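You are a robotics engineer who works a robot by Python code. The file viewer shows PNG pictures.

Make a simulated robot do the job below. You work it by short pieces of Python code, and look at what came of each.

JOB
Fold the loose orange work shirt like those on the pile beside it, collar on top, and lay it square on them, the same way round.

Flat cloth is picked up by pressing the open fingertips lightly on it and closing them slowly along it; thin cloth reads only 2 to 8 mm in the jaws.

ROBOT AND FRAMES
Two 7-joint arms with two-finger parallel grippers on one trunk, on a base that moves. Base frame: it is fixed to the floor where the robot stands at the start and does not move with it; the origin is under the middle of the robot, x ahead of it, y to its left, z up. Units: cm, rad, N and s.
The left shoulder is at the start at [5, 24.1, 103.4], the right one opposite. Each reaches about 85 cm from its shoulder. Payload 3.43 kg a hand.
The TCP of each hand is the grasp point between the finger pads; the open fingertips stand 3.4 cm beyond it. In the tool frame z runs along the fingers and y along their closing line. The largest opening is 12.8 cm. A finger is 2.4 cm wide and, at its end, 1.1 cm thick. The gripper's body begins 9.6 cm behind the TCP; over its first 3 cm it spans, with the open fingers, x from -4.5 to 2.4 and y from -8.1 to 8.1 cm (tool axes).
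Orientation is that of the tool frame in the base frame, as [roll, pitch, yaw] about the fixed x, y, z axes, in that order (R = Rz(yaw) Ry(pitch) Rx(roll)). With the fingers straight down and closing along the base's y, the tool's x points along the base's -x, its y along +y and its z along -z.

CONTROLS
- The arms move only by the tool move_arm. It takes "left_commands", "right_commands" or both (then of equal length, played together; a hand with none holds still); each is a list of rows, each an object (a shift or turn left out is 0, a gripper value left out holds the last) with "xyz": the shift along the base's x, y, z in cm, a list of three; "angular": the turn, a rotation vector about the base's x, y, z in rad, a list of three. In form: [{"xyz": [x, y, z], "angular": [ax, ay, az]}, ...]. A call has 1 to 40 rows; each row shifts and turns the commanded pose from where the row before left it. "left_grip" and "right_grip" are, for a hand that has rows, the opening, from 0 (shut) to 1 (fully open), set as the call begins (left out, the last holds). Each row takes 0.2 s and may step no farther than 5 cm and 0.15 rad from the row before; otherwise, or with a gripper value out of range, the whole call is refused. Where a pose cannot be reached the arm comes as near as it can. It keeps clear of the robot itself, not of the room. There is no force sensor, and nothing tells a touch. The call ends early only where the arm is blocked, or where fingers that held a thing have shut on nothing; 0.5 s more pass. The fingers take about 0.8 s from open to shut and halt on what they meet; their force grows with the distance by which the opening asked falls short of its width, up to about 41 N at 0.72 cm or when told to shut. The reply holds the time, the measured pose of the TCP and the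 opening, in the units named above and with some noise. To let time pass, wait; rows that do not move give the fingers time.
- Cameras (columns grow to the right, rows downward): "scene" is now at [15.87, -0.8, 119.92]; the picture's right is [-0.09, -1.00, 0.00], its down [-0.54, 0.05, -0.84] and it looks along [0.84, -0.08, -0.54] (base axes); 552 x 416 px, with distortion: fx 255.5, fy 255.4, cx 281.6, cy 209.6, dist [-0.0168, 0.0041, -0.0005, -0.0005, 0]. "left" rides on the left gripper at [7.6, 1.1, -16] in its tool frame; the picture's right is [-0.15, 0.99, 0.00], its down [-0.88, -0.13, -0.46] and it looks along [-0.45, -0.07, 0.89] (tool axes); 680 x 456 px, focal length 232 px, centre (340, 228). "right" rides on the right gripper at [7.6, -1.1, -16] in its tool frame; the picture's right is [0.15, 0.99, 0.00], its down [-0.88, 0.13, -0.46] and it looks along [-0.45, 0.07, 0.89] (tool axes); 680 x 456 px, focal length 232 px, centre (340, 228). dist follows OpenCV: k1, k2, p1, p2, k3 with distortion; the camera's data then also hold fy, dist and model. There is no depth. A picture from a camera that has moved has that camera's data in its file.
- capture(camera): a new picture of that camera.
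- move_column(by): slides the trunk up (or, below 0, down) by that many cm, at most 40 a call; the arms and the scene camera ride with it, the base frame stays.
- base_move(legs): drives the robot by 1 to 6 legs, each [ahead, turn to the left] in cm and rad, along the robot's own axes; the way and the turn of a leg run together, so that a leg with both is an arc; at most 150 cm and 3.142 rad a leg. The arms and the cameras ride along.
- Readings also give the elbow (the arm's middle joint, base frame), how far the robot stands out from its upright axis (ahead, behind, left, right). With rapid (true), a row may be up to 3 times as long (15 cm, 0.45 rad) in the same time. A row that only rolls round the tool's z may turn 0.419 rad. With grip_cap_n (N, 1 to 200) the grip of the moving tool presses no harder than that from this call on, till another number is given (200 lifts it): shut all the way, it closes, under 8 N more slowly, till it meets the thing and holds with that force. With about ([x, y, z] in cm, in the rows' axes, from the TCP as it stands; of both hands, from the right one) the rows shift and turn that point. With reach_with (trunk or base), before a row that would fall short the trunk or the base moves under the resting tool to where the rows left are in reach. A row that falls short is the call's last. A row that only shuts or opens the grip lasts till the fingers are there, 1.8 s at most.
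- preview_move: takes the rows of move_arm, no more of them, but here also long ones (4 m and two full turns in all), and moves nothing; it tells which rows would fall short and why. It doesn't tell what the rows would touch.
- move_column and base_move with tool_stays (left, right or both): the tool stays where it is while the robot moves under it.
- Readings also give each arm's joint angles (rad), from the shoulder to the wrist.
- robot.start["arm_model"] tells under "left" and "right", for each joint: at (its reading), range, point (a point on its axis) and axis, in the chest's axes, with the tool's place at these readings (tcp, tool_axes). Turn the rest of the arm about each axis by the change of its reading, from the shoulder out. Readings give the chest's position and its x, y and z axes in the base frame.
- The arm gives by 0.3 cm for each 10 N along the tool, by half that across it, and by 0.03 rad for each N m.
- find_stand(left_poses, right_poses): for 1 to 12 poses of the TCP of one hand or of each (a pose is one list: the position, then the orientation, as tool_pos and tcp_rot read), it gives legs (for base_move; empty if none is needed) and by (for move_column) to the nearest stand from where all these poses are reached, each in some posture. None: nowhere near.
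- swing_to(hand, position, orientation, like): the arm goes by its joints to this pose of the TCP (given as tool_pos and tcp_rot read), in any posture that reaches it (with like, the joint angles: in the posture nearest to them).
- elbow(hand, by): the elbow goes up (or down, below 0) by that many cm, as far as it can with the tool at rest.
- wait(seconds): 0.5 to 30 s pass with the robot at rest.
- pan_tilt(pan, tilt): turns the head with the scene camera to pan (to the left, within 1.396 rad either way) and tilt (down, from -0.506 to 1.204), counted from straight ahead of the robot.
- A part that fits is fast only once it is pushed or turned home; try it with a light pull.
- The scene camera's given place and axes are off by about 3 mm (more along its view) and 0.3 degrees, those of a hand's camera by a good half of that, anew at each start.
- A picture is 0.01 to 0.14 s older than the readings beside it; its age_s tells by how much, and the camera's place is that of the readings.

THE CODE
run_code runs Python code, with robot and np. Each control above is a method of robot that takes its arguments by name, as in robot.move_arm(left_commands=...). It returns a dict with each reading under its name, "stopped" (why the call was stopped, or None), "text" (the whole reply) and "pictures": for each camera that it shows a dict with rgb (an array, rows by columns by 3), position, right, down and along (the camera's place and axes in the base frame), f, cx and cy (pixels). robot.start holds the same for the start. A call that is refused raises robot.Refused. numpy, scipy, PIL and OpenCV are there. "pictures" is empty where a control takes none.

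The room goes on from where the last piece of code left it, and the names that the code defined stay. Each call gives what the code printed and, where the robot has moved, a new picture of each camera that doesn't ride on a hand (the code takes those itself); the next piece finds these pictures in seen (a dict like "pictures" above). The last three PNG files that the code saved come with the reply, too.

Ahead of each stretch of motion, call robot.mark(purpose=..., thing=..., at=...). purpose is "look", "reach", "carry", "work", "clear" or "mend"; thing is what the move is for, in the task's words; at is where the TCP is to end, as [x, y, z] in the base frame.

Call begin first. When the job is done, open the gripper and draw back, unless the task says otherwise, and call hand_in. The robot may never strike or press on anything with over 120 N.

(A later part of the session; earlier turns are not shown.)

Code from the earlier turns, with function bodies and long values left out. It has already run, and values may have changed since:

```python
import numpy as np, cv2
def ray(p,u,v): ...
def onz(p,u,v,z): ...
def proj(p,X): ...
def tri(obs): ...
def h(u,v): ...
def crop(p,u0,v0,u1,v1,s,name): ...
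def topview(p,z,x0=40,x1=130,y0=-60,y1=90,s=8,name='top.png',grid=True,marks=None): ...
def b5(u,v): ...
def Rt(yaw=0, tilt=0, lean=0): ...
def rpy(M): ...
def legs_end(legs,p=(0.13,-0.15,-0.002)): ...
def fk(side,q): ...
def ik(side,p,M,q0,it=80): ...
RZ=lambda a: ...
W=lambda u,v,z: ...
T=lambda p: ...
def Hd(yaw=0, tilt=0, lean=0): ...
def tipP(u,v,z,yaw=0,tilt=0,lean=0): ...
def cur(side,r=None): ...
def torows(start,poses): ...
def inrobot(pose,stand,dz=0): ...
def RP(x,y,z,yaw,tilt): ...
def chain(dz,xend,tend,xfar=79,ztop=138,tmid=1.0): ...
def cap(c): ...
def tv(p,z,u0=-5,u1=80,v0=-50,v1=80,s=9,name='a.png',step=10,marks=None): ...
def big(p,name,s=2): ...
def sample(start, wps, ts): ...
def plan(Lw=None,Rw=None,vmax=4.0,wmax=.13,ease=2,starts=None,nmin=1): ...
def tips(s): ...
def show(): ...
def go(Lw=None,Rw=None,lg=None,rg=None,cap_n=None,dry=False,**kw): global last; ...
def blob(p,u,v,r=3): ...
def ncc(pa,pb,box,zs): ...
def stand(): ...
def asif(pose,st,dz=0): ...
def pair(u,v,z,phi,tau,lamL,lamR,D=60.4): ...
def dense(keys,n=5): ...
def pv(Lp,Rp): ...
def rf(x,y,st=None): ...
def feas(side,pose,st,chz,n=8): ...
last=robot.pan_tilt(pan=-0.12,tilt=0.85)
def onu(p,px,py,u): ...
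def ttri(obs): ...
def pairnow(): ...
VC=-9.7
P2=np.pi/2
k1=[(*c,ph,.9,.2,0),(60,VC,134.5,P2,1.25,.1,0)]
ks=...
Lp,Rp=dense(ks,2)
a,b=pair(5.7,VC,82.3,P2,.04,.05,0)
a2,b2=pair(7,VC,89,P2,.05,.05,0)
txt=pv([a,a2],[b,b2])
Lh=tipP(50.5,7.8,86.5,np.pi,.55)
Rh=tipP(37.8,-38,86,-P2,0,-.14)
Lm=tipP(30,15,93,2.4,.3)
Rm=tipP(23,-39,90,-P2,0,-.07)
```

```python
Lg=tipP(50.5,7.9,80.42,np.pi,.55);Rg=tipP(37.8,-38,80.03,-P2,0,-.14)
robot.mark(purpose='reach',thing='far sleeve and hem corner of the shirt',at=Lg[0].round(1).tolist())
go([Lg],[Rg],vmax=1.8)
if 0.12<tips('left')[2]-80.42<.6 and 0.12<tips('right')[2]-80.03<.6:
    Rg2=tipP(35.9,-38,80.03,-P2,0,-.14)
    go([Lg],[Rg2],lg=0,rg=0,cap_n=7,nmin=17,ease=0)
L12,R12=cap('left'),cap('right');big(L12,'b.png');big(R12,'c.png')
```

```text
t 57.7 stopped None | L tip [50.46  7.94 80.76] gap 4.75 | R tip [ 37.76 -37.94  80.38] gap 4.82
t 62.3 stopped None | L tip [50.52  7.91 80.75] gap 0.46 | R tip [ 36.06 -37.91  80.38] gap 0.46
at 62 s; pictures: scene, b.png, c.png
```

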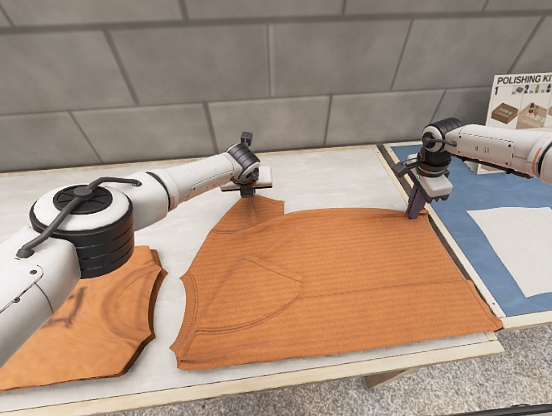

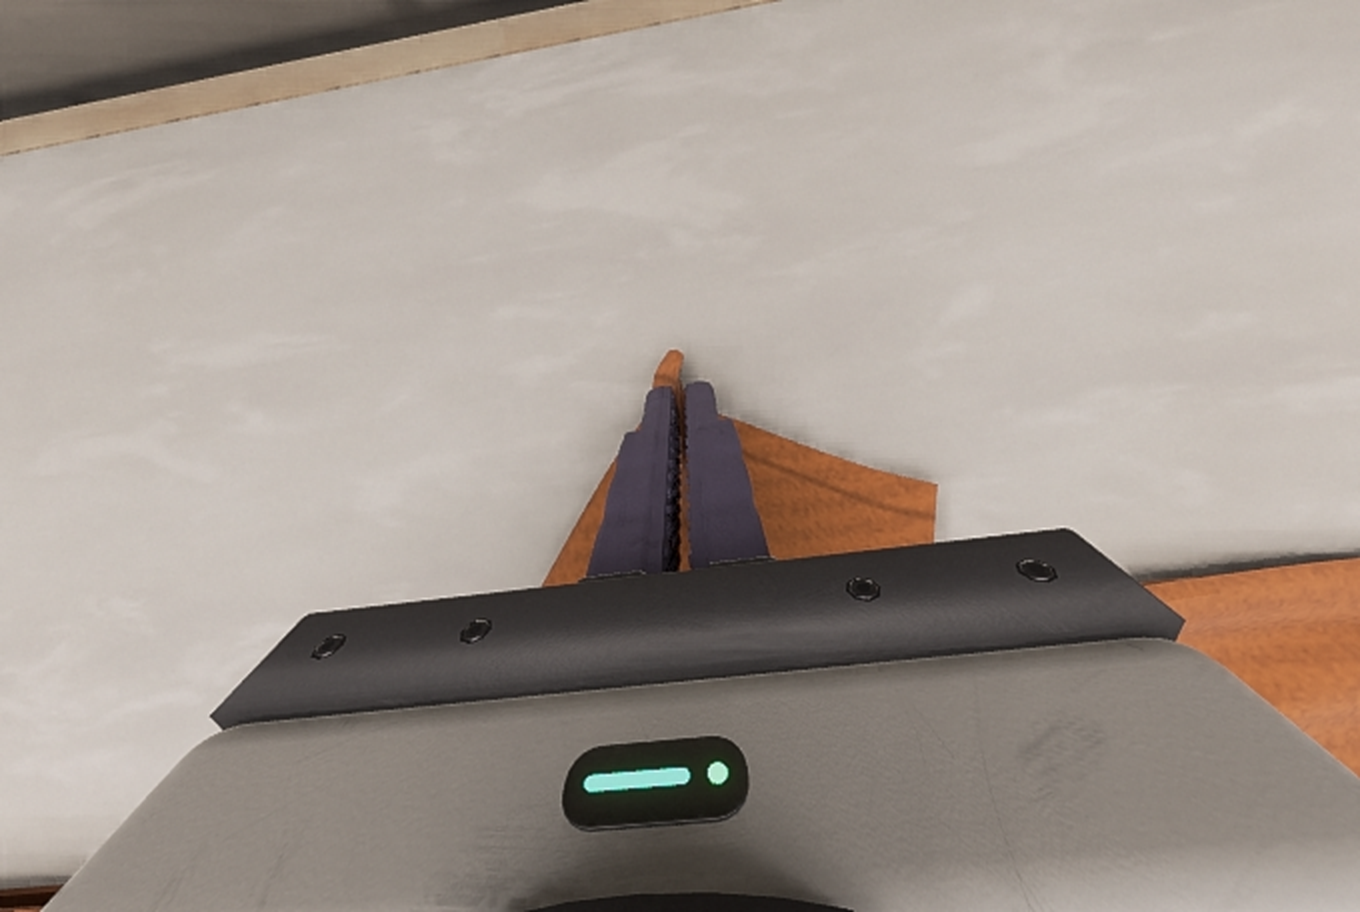

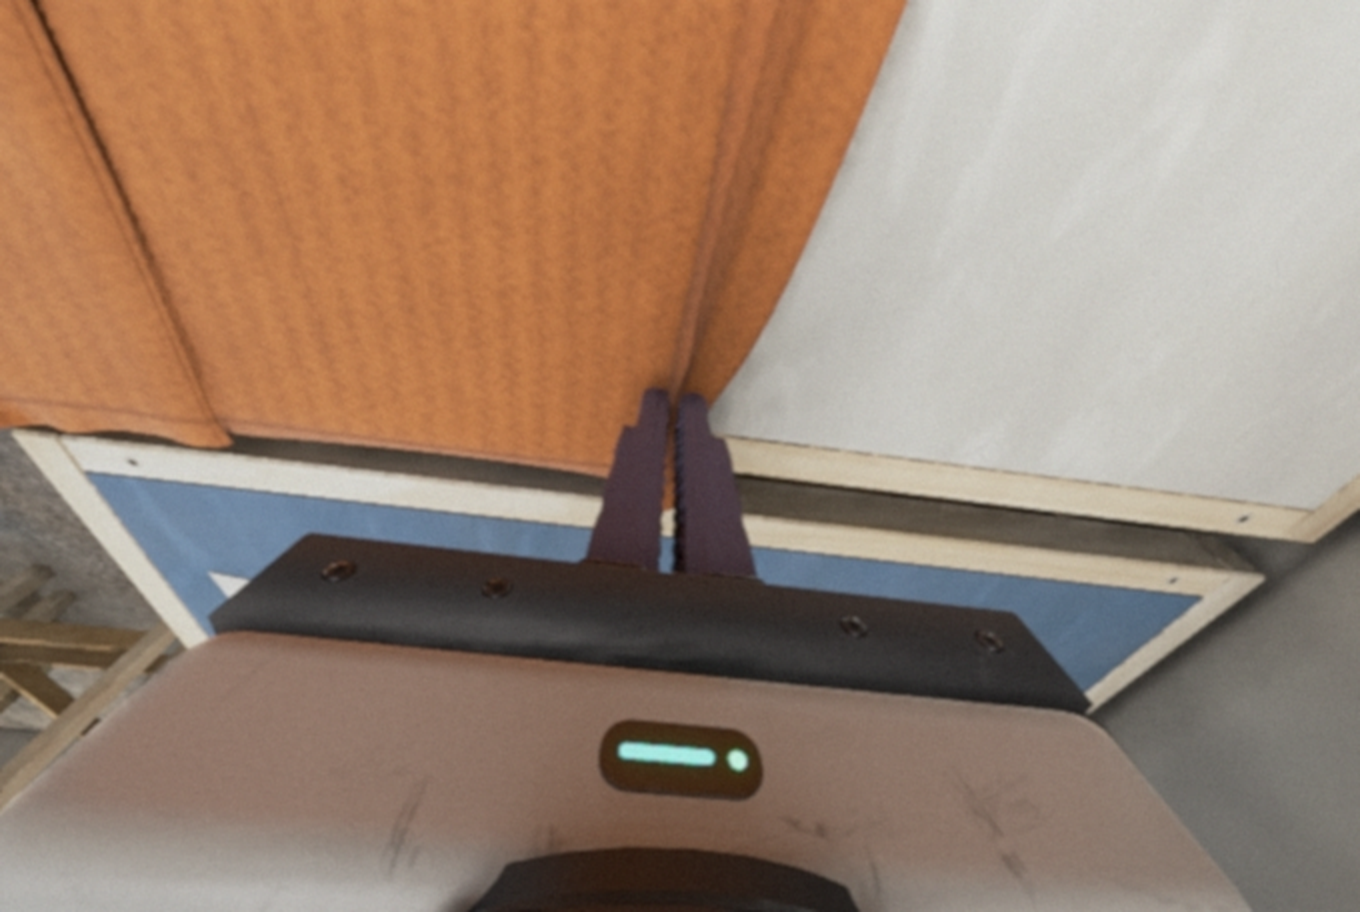

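```python
Lw=[tipP(u,7.9,z,np.pi,t) for u,z,t in [(50.3,84,.58),(47,91,.6),(39,96.5,.6),(30,97.5,.6),(21,93.5,.6),(15,86,.6)]]
Rw=[tipP(u,-38,z,-P2,t,l) for u,z,t,l in [(35.8,81.4,0,-.14),(35,83.3,.05,-.13),(33,85,.15,-.12),(30.8,85.4,.3,-.1),(28.6,84.6,.45,-.1),(27,83,.55,-.1)]]
robot.mark(purpose='work',thing='far side of the shirt',at=Lw[-1][0].round(1).tolist())
if go(Lw,Rw,lg=0,rg=0,cap_n=200,vmax=2.6,ease=4):
    S13,L13,R13=cap('scene'),cap('left'),cap('right');tv(S13,80.8,-5,65,-55,45,s=12,name='a.png',step=5);big(L13,'b.png');big(R13,'c.png')
```

```text
t 67.5 stopped None | L tip [14.98  7.96 86.08] gap 0.36 | R tip [ 26.99 -37.94  83.02] gap 0.36
at 68 s; pictures: scene, a.png, b.png, c.png
```

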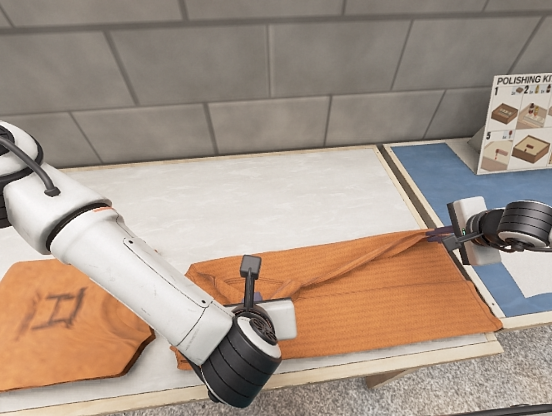

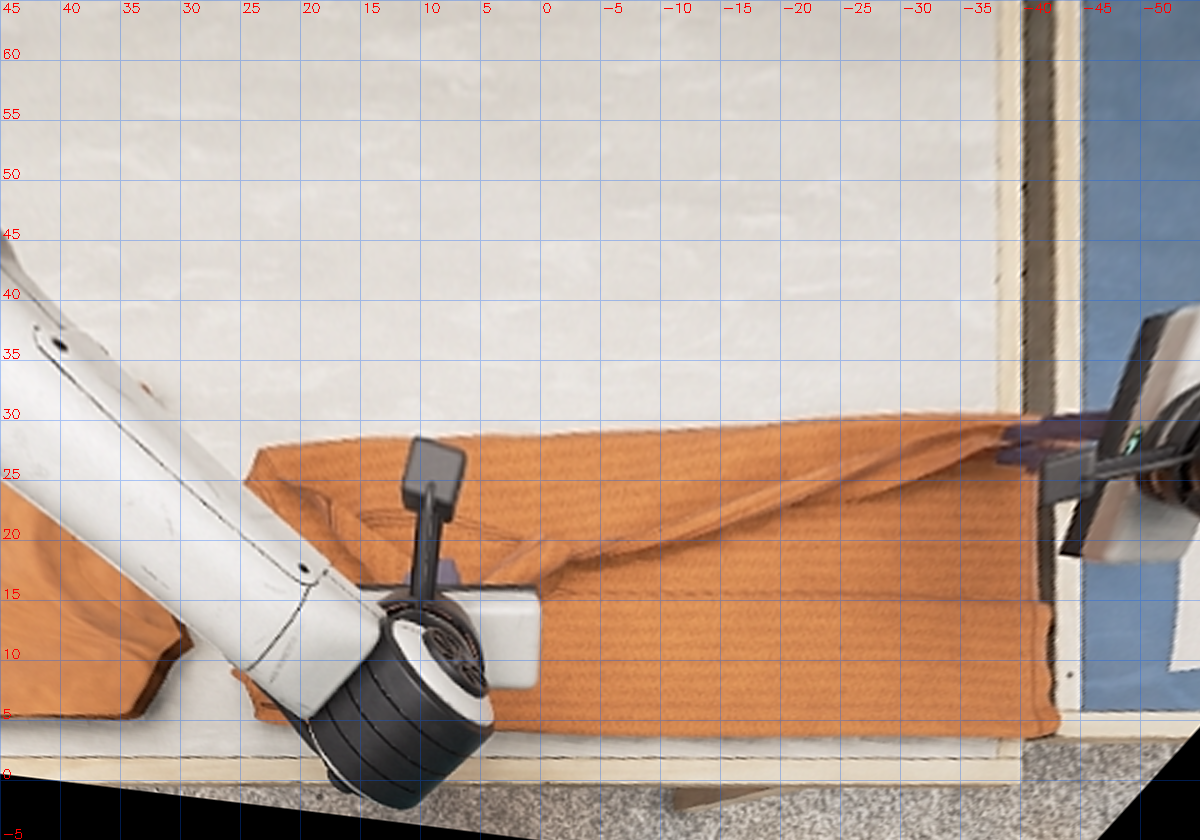

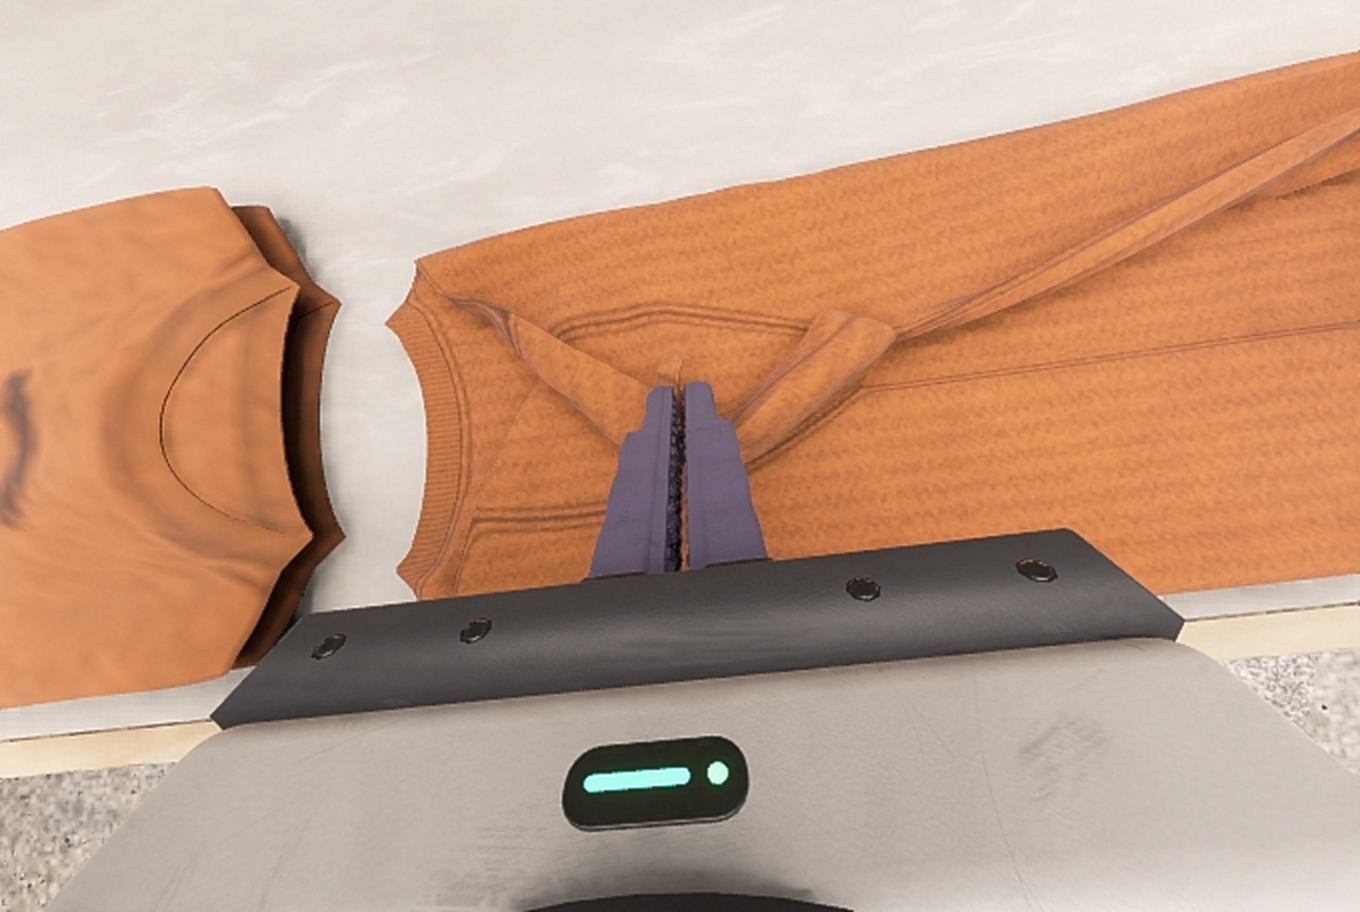

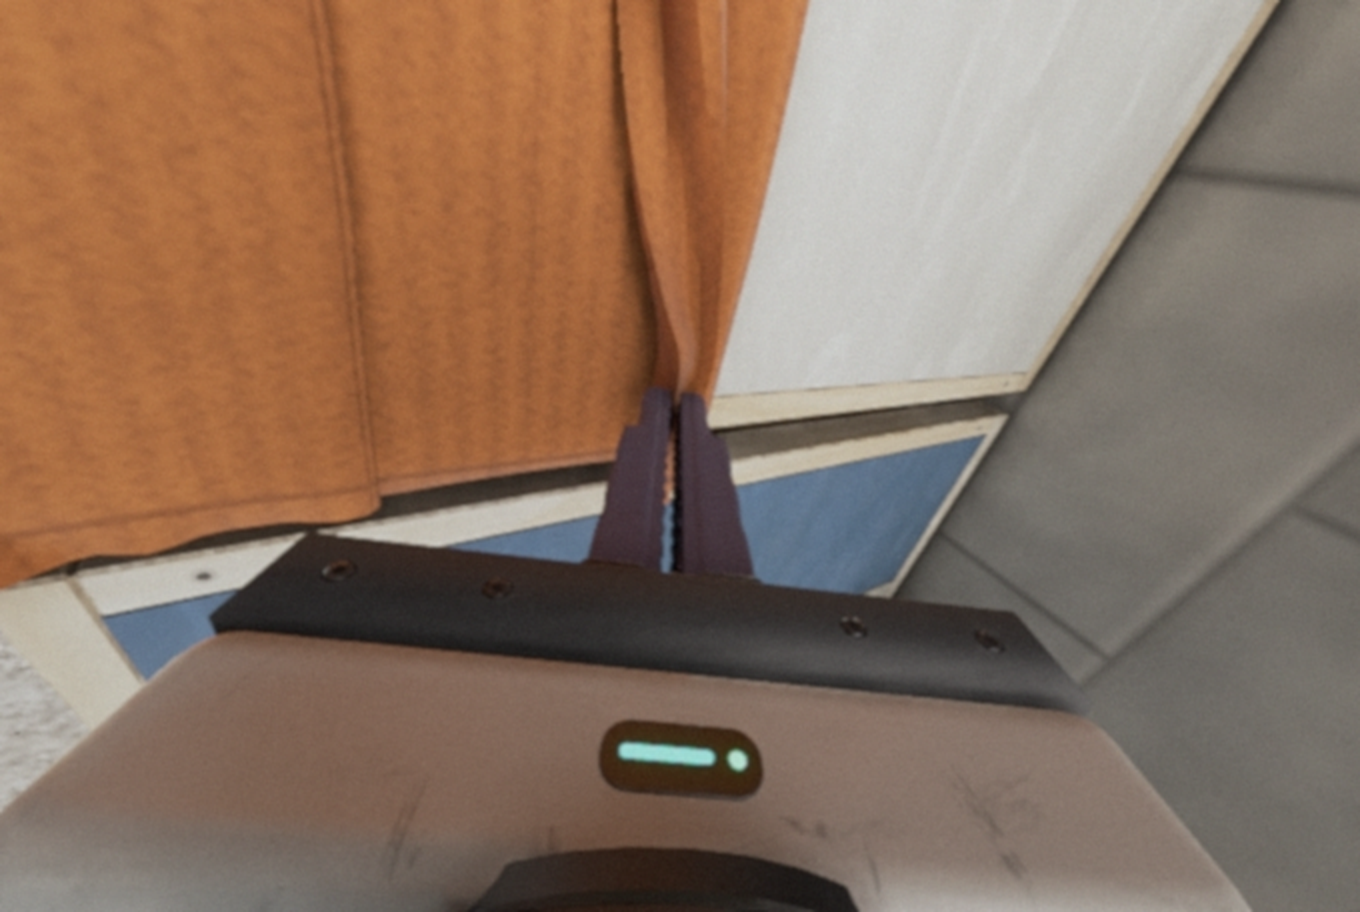

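```python
Lw=[tipP(u,7.9,z,np.pi,t) for u,z,t in [(21,93.5,.6),(29,97.5,.6),(33,96.5,.6),(31,95.5,.62),(25,93,.7),(19.6,86.3,.75)]]
robot.mark(purpose='mend',thing='far side of the shirt',at=Lw[-1][0].round(1).tolist())
if go(Lw,None,vmax=2.6,ease=3):
    S14,L14,R14=cap('scene'),cap('left'),cap('right');tv(S14,80.8,-5,65,-55,45,s=12,name='a.png',step=5);big(L14,'b.png');big(R14,'c.png')
```

```text
t 71.7 stopped None | L tip [19.54  7.91 86.34] gap 0.36 | R tip [ 27.   -37.94  83.  ] gap 0.36
at 72 s; pictures: scene, a.png, b.png, c.png
```

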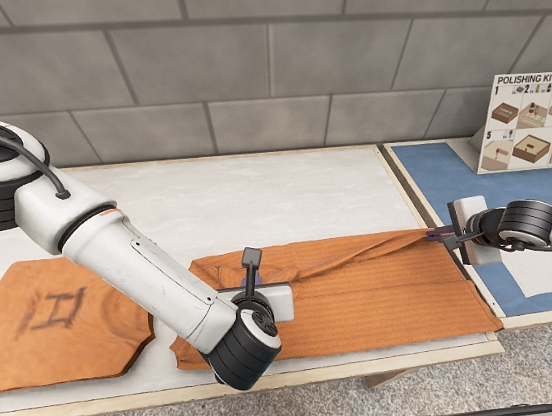

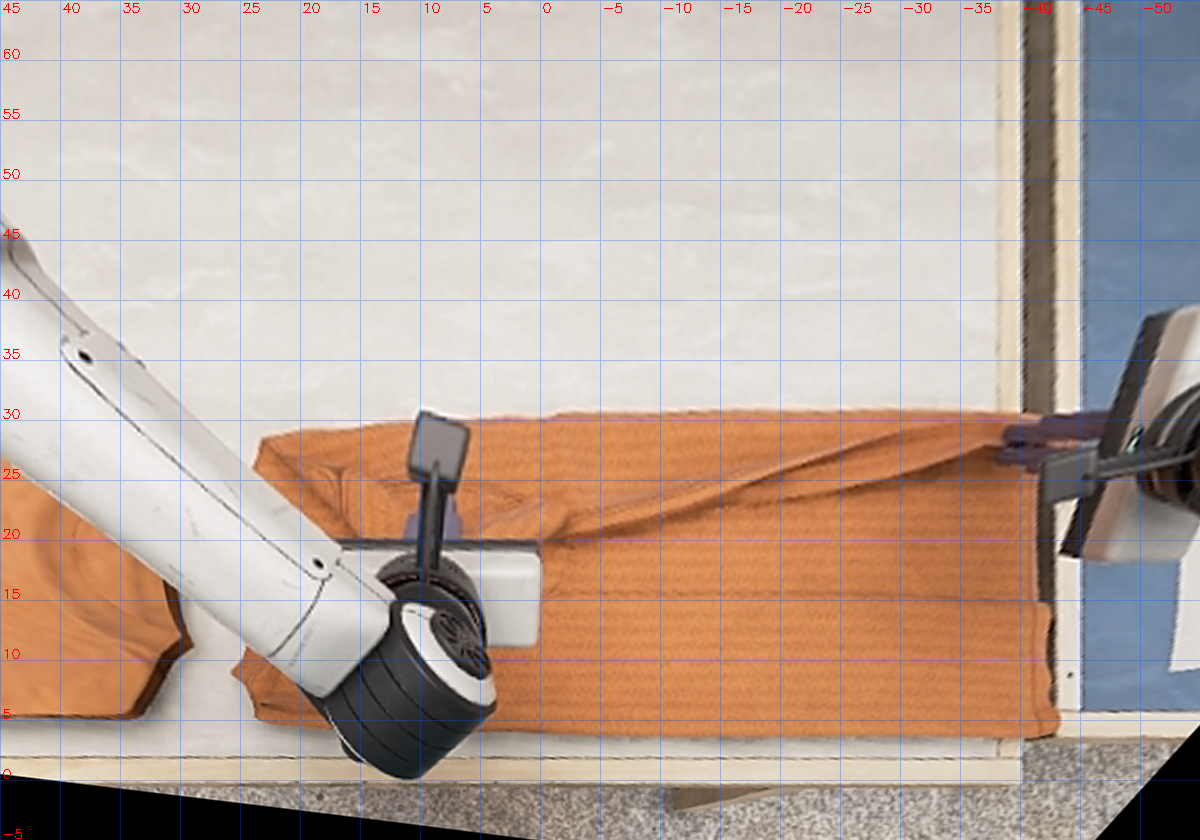

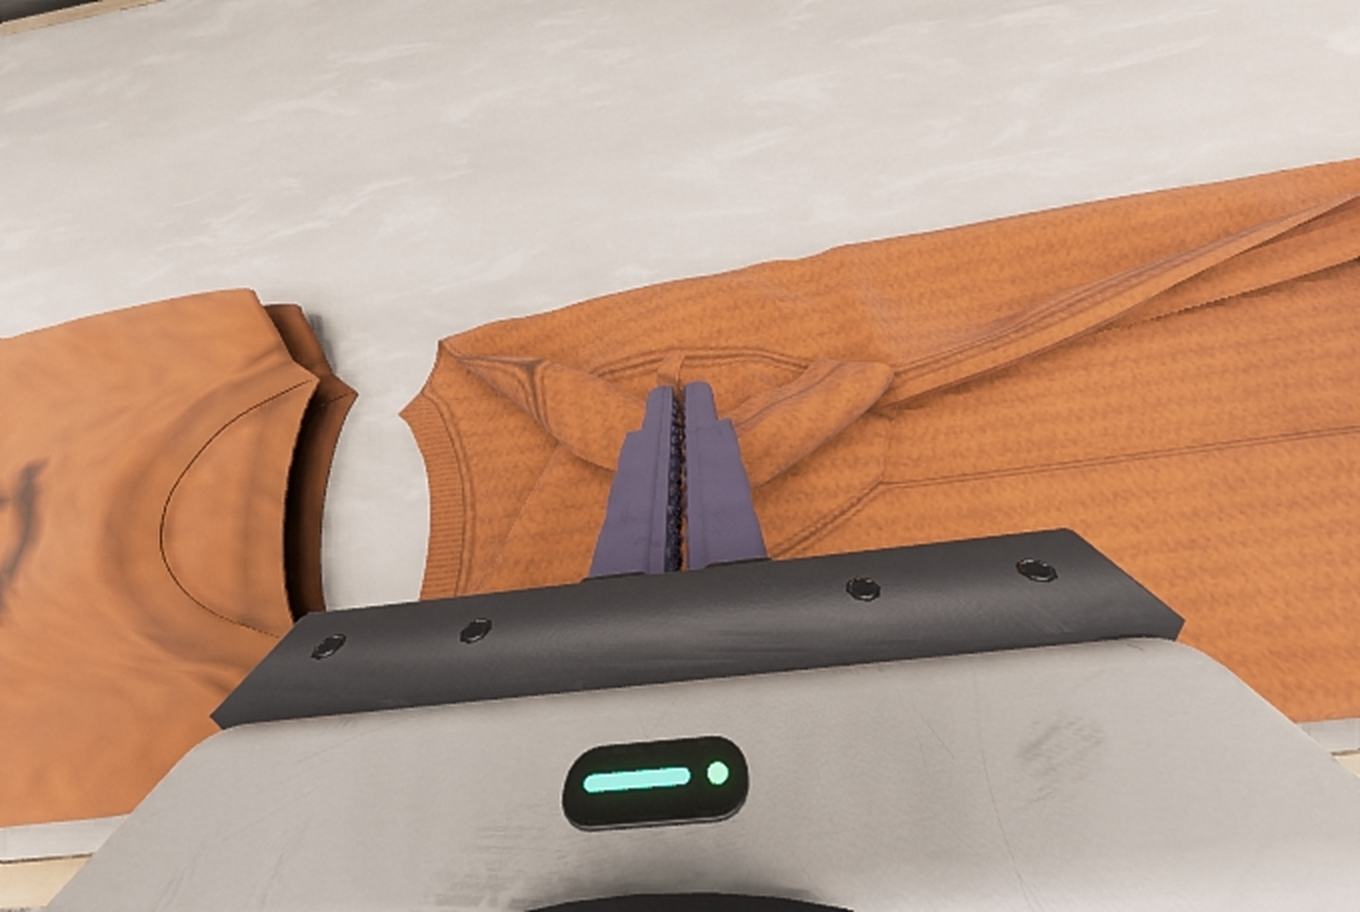

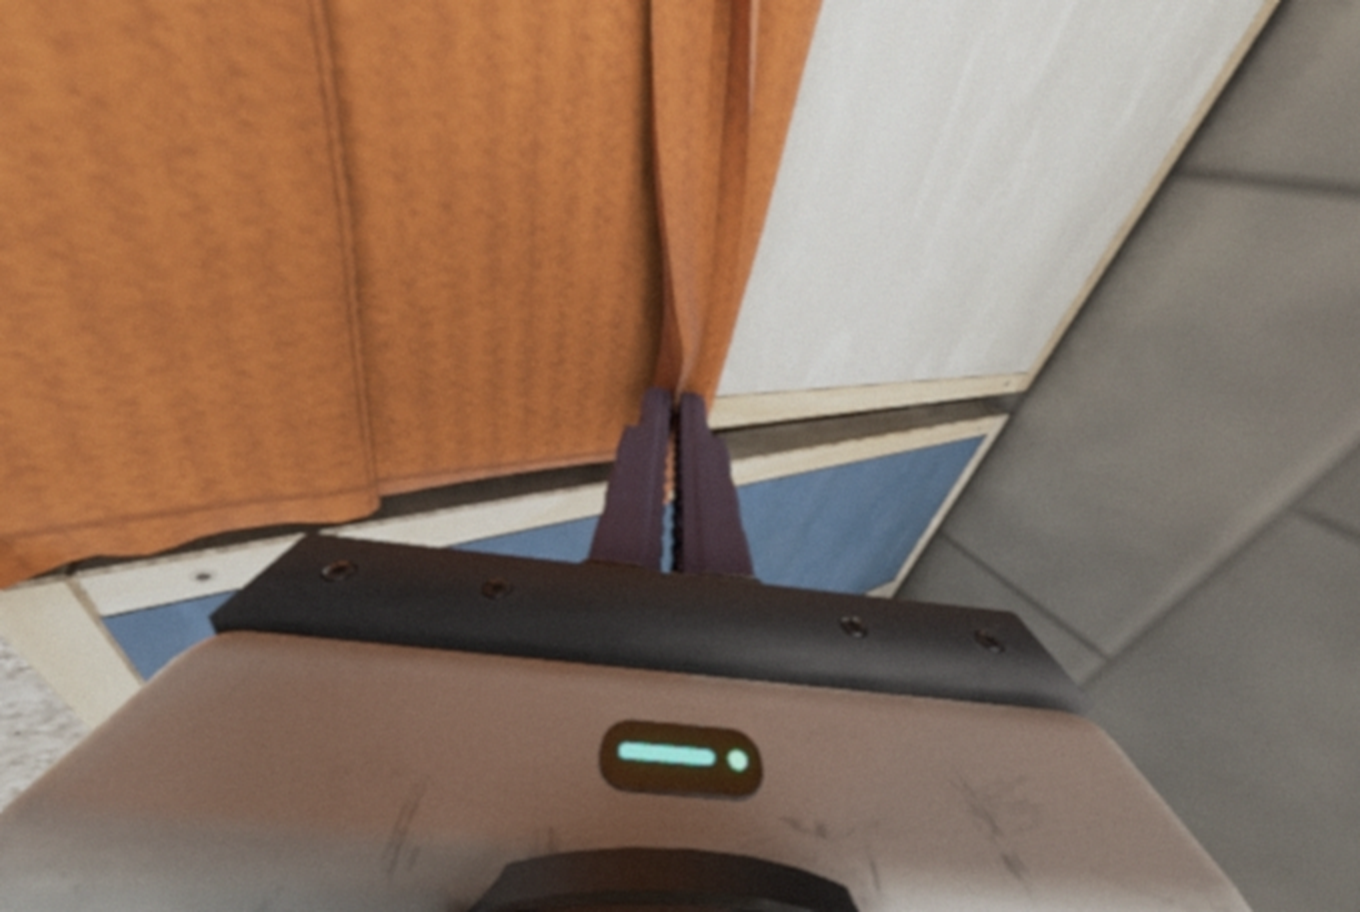

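```python
La=tipP(19.2,7.9,86.3,np.pi,.75);Ra=tipP(26.4,-38,82.8,-P2,.55,-.1)
Lw=[tipP(17,7.9,88,np.pi,.6),tipP(16,10,96,np.pi,.3)]
Rw=[tipP(21.5,-38,83.2,-P2,.5,-.1),tipP(17,-36,92,-P2,.3,-.05)]
robot.mark(purpose='clear',thing='far side of the shirt',at=Lw[-1][0].round(1).tolist())
go([La],[Ra],lg=6,rg=2.6,nmin=3,ease=0)
if go(Lw,Rw,vmax=2.5,ease=2):
    S15,L15,R15=cap('scene'),cap('left'),cap('right');tv(S15,80.8,-5,65,-55,45,s=12,name='a.png',step=5);big(L15,'b.png');big(R15,'c.png')
```

```text
t 72.8 stopped None | L tip [19.16  7.89 86.36] gap 6.02 | R tip [ 26.48 -37.97  82.82] gap 2.57
t 76.1 stopped None | L tip [15.96 10.05 96.12] gap 6.02 | R tip [ 17.02 -35.99  91.98] gap 2.57
at 76 s; pictures: scene, a.png, b.png, c.png
```

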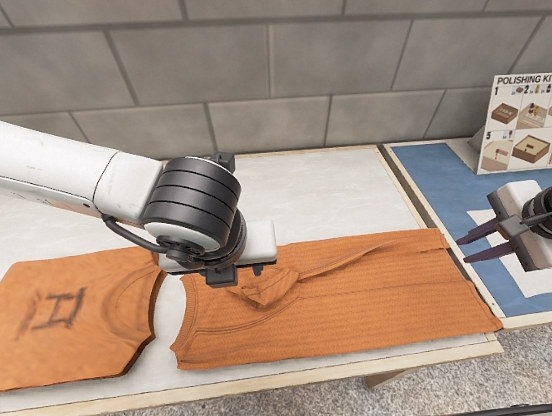

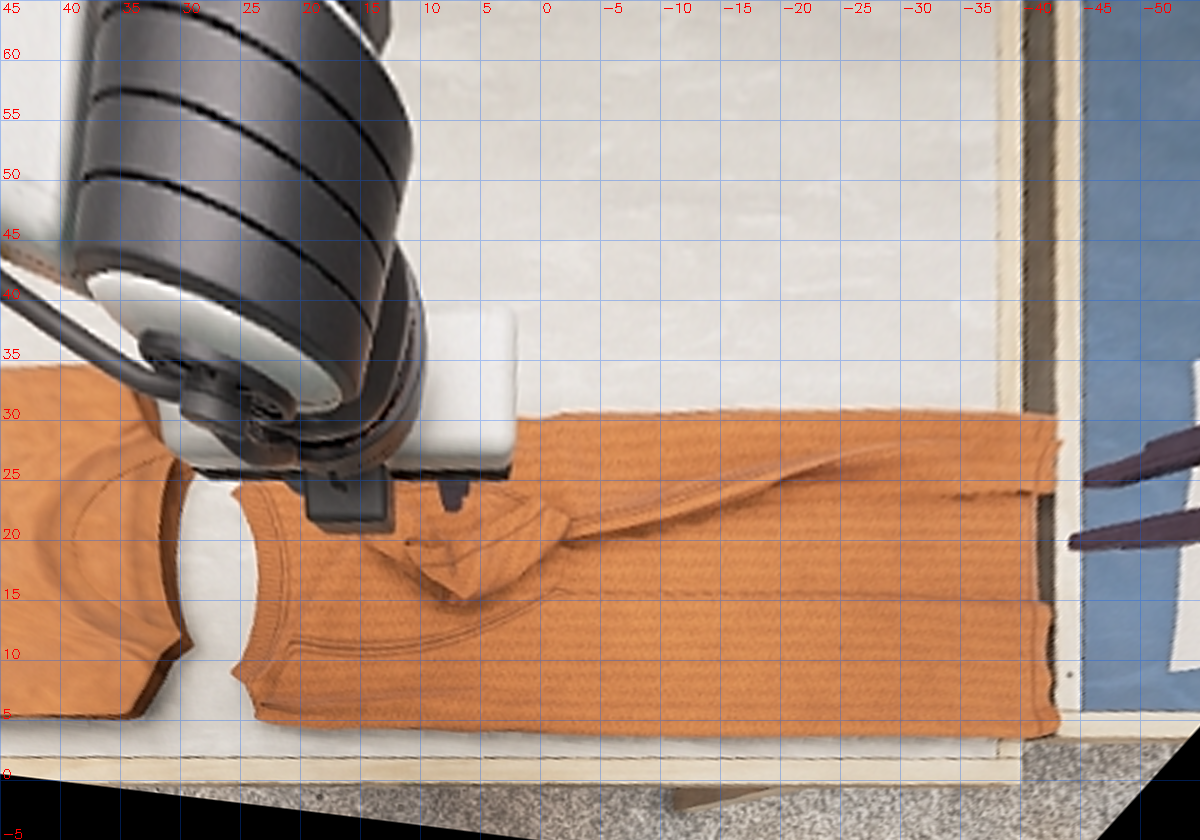

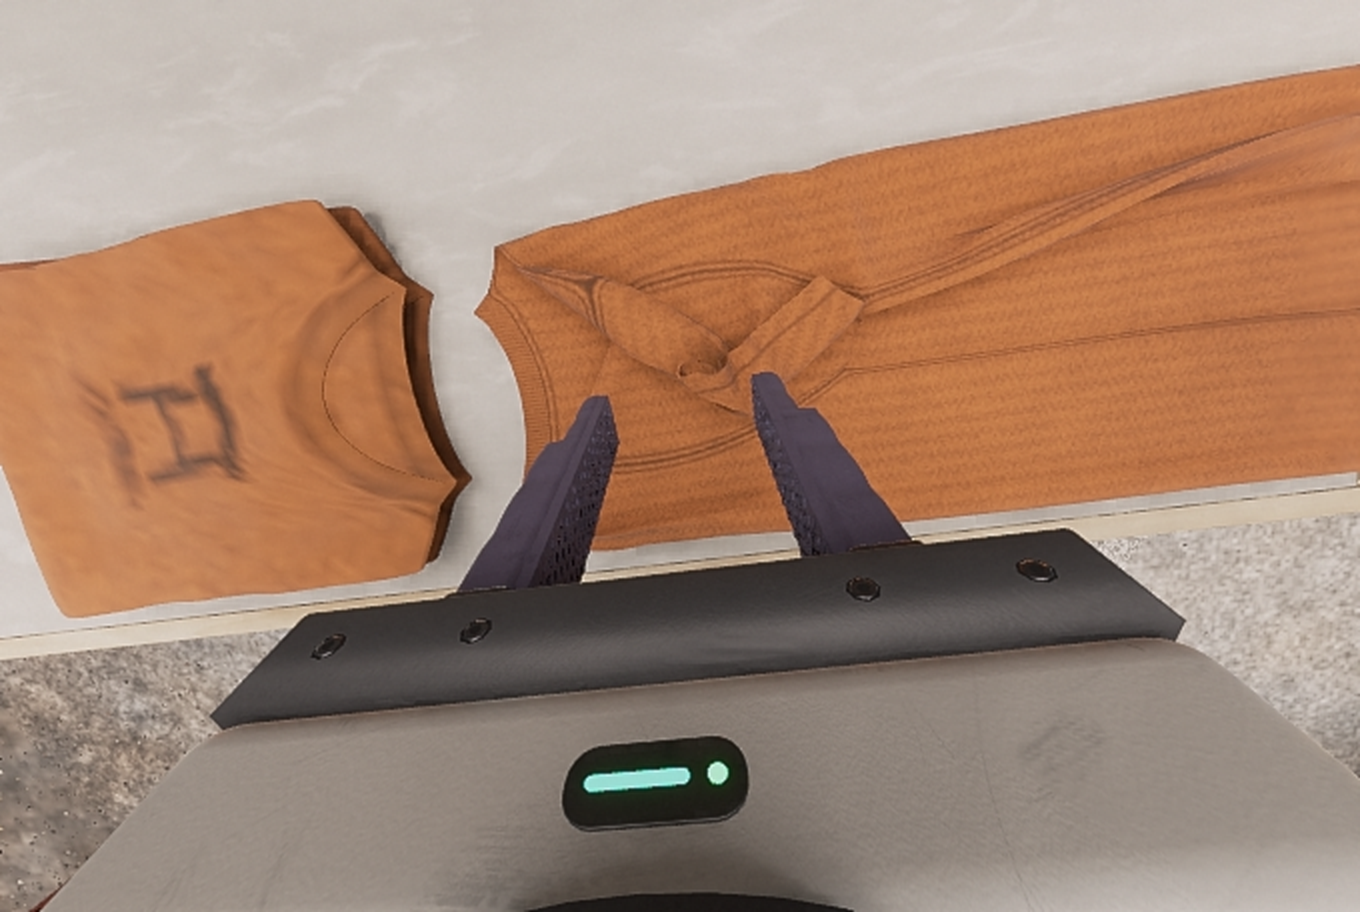

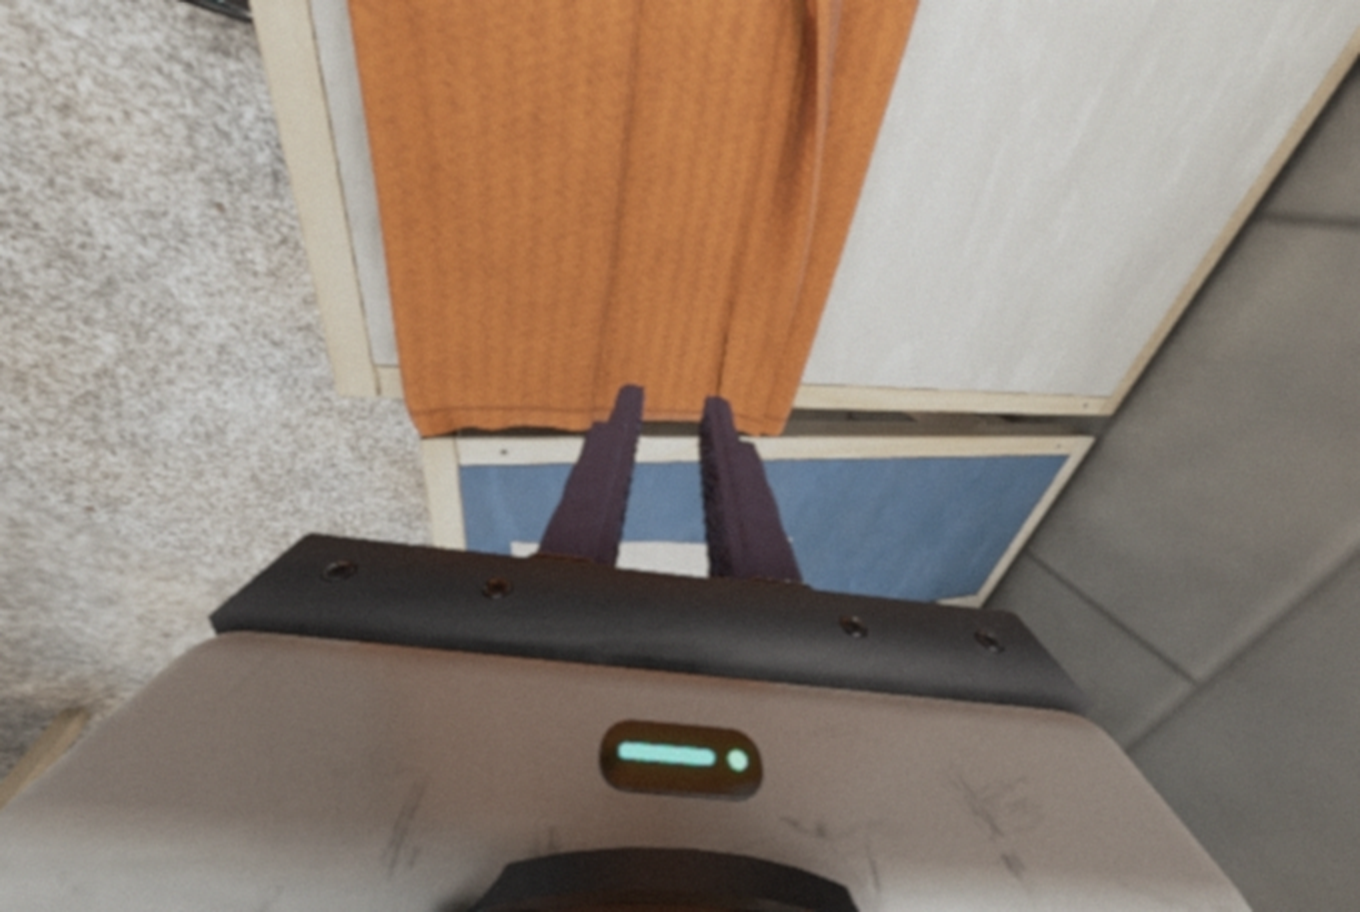

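```python
crop(L15,230,100,480,260,6,'a.png');crop(S15,200,220,470,330,5,'b.png');tv(L15,81.5,0,36,-35,30,s=20,name='c.png',step=5)
```

```text
at 76 s; pictures: a.png, b.png, c.png
```

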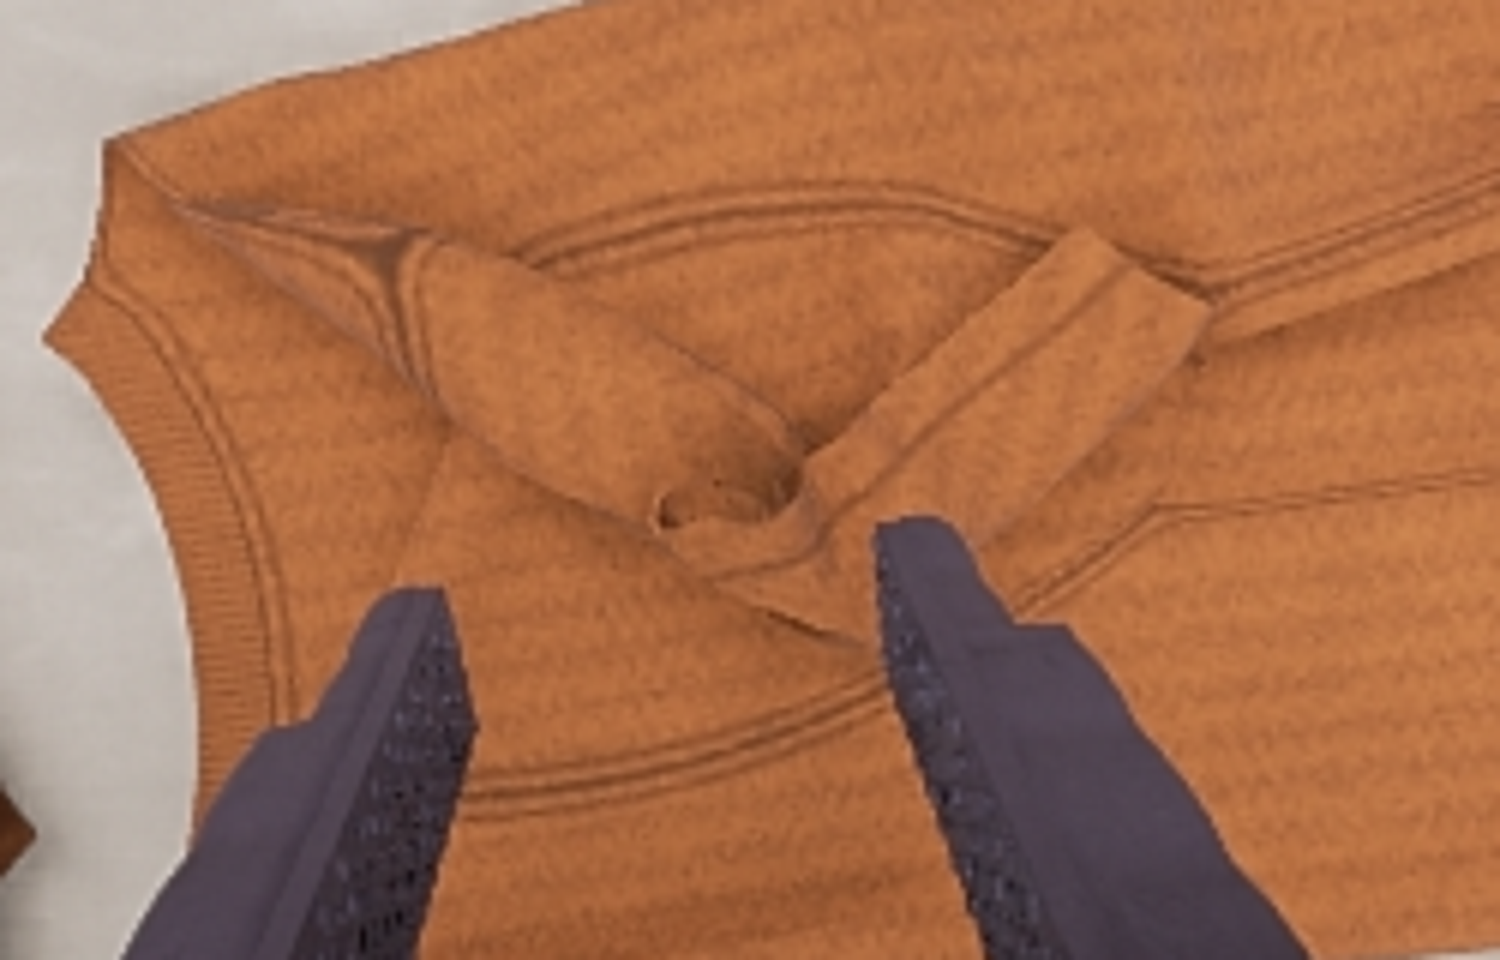

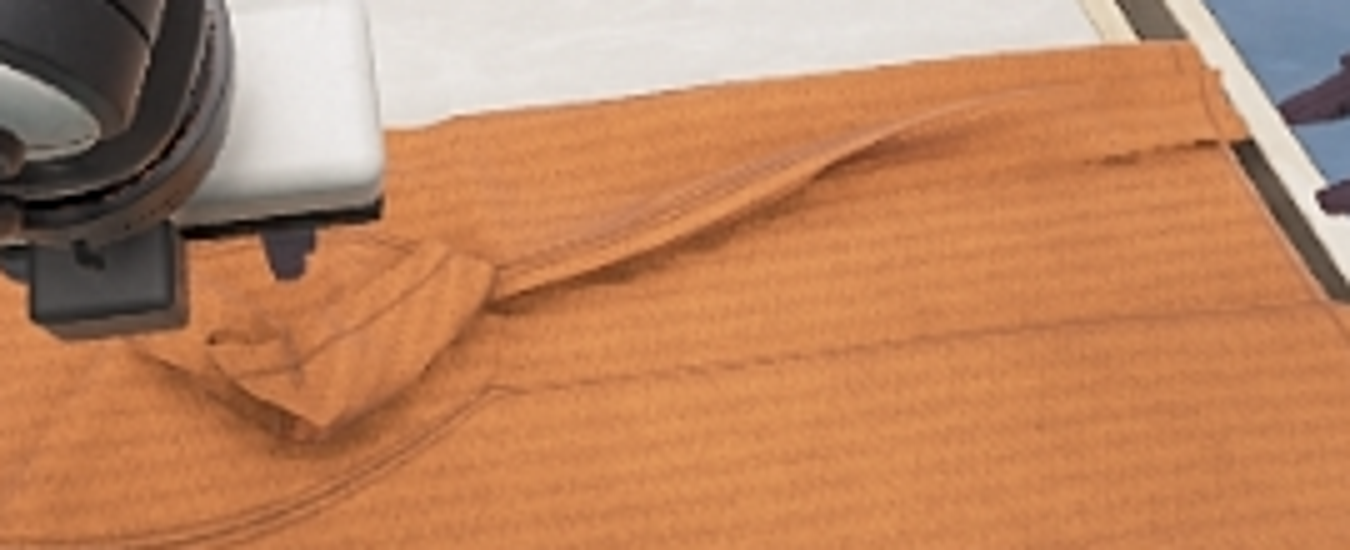

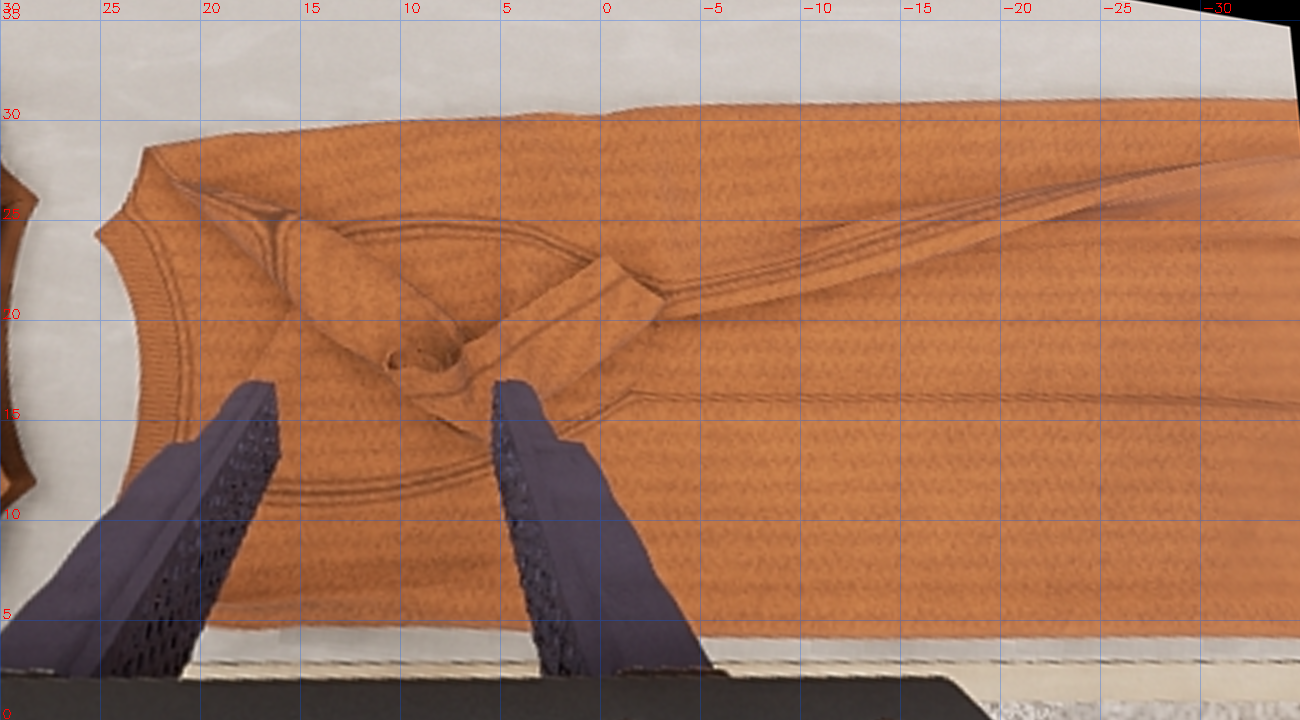

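```python
la=lambda u,v:(230+u/6-.42,100+v/6-.42);sb=lambda u,v:(200+u/5-.4,220+v/5-.4)
for n,a,b in [('tip',(655,512),(207,343)),('cufflow',(1090,228),(437,240)),('pitcorner',(1217,305),(495,268)),('cuffmid',(805,465),(287,325)),('pitA',(1160,510),(497,386)),('stitch',(715,577),(240,374))]:
    print(n,ttri([(L15,*la(*a)),(S15,*sb(*b))]))
print(T(L15['position']),T(S15['position']),T(R15['position']))
print(last['text'])
```

```text
tip (array([17.9, 10.7, 84.5]), [0.17, 0.17])
cufflow (array([22.9, -0.1, 82.2]), [0.27, 0.27])
pitcorner (array([20.7, -2.5, 83.2]), [0.31, 0.31])
cuffmid (array([18.5,  7.2, 84.2]), [0.21, 0.21])
pitA (array([16.2, -1.9, 80.3]), [0.18, 0.18])
stitch (array([16.3,  9.4, 84.6]), [0.07, 0.07])
[ 17.47722242   8.8498416  116.83      ] [ -6.49982475   5.14555908 136.8       ] [ 10.25826966 -27.53151655 109.83      ]
t: 76.1
left_tool_pos: [64.36, 2.76, 99.37]
left_tcp_rot: [-3.138, -0.3, 0.087]
left_finger_gap: 6.02
left_joint angles: [1.784, 0.349, -1.78, 2.189, -1.775, 1.431, 1.873]
left_elbow: [60.2, 31.3, 128.4]
right_tool_pos: [69.28, -42.86, 95.23]
right_tcp_rot: [2.843, 0.049, 1.656]
right_finger_gap: 2.57
right_joint angles: [1.625, 1.648, -1.798, 2.215, -1.892, 1.211, -0.96]
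right_elbow: [37.5, -58.8, 122.1]
left joints allow a turn about the tool's z of: [4.887, -1.222]
right joints allow a turn about the tool's z of: [3.84, -1.92]
trunk travel left (down, up): [-39.5, 0.6]
robot x, y, heading: [28.38, -3.96, 0.075]
stands out: [41.0, 28.0, 39.0, 61.0]
chest position: [28.61, -4.14, 122.54]
chest axes: [[0.997, 0.0779, -0.0001], [-0.0779, 0.997, 0.0001], [0.0001, -0.0001, 1.0]]
head pan, tilt: [-0.12, 0.85]
at 76 s; pictures: none, as the robot has not moved
```

```python
def curve_tri(pa,pts,pb,poly):
    poly=np.array(poly,float);t=np.linspace(0,len(poly)-1,2000);C=np.stack([np.interp(t,np.arange(len(poly)),poly[:,i]) for i in (0,1)],1)
    for q in pts:
        zs=np.arange(79,88,.05);X=np.array([onz(pa,*q,z) for z in zs]);U=proj(pb,X)[:,:2]
        dd=np.linalg.norm(U[:,None]-C[None],axis=2).min(1);i=dd.argmin();print(T(X[i]).round(1),round(dd[i],1))
curve_tri(S15,[sb(*q) for q in [(520,263),(600,238),(700,200),(800,160),(900,122),(1000,97)]],L15,[h(*q) for q in [(865,297),(960,255),(1050,213),(1130,178),(1200,152),(1290,125),(1359,112)]])
crop(L15,410,20,680,190,5,'a.png');crop(R15,280,0,480,230,4,'b.png');tv(R15,81,12,36,-46,-5,s=25,name='c.png',step=5)
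```

```text
[21.3 -3.6 81.7] 0.1
[22.6 -7.9 80.9] 0.1
[ 24.2 -13.4  80.5] 0.1
[ 25.9 -19.2  80.4] 0.1
[ 27.3 -25.1  80.6] 0.1
[ 28.3 -31.1  80.4] 0.1
at 76 s; pictures: a.png, b.png, c.png
```

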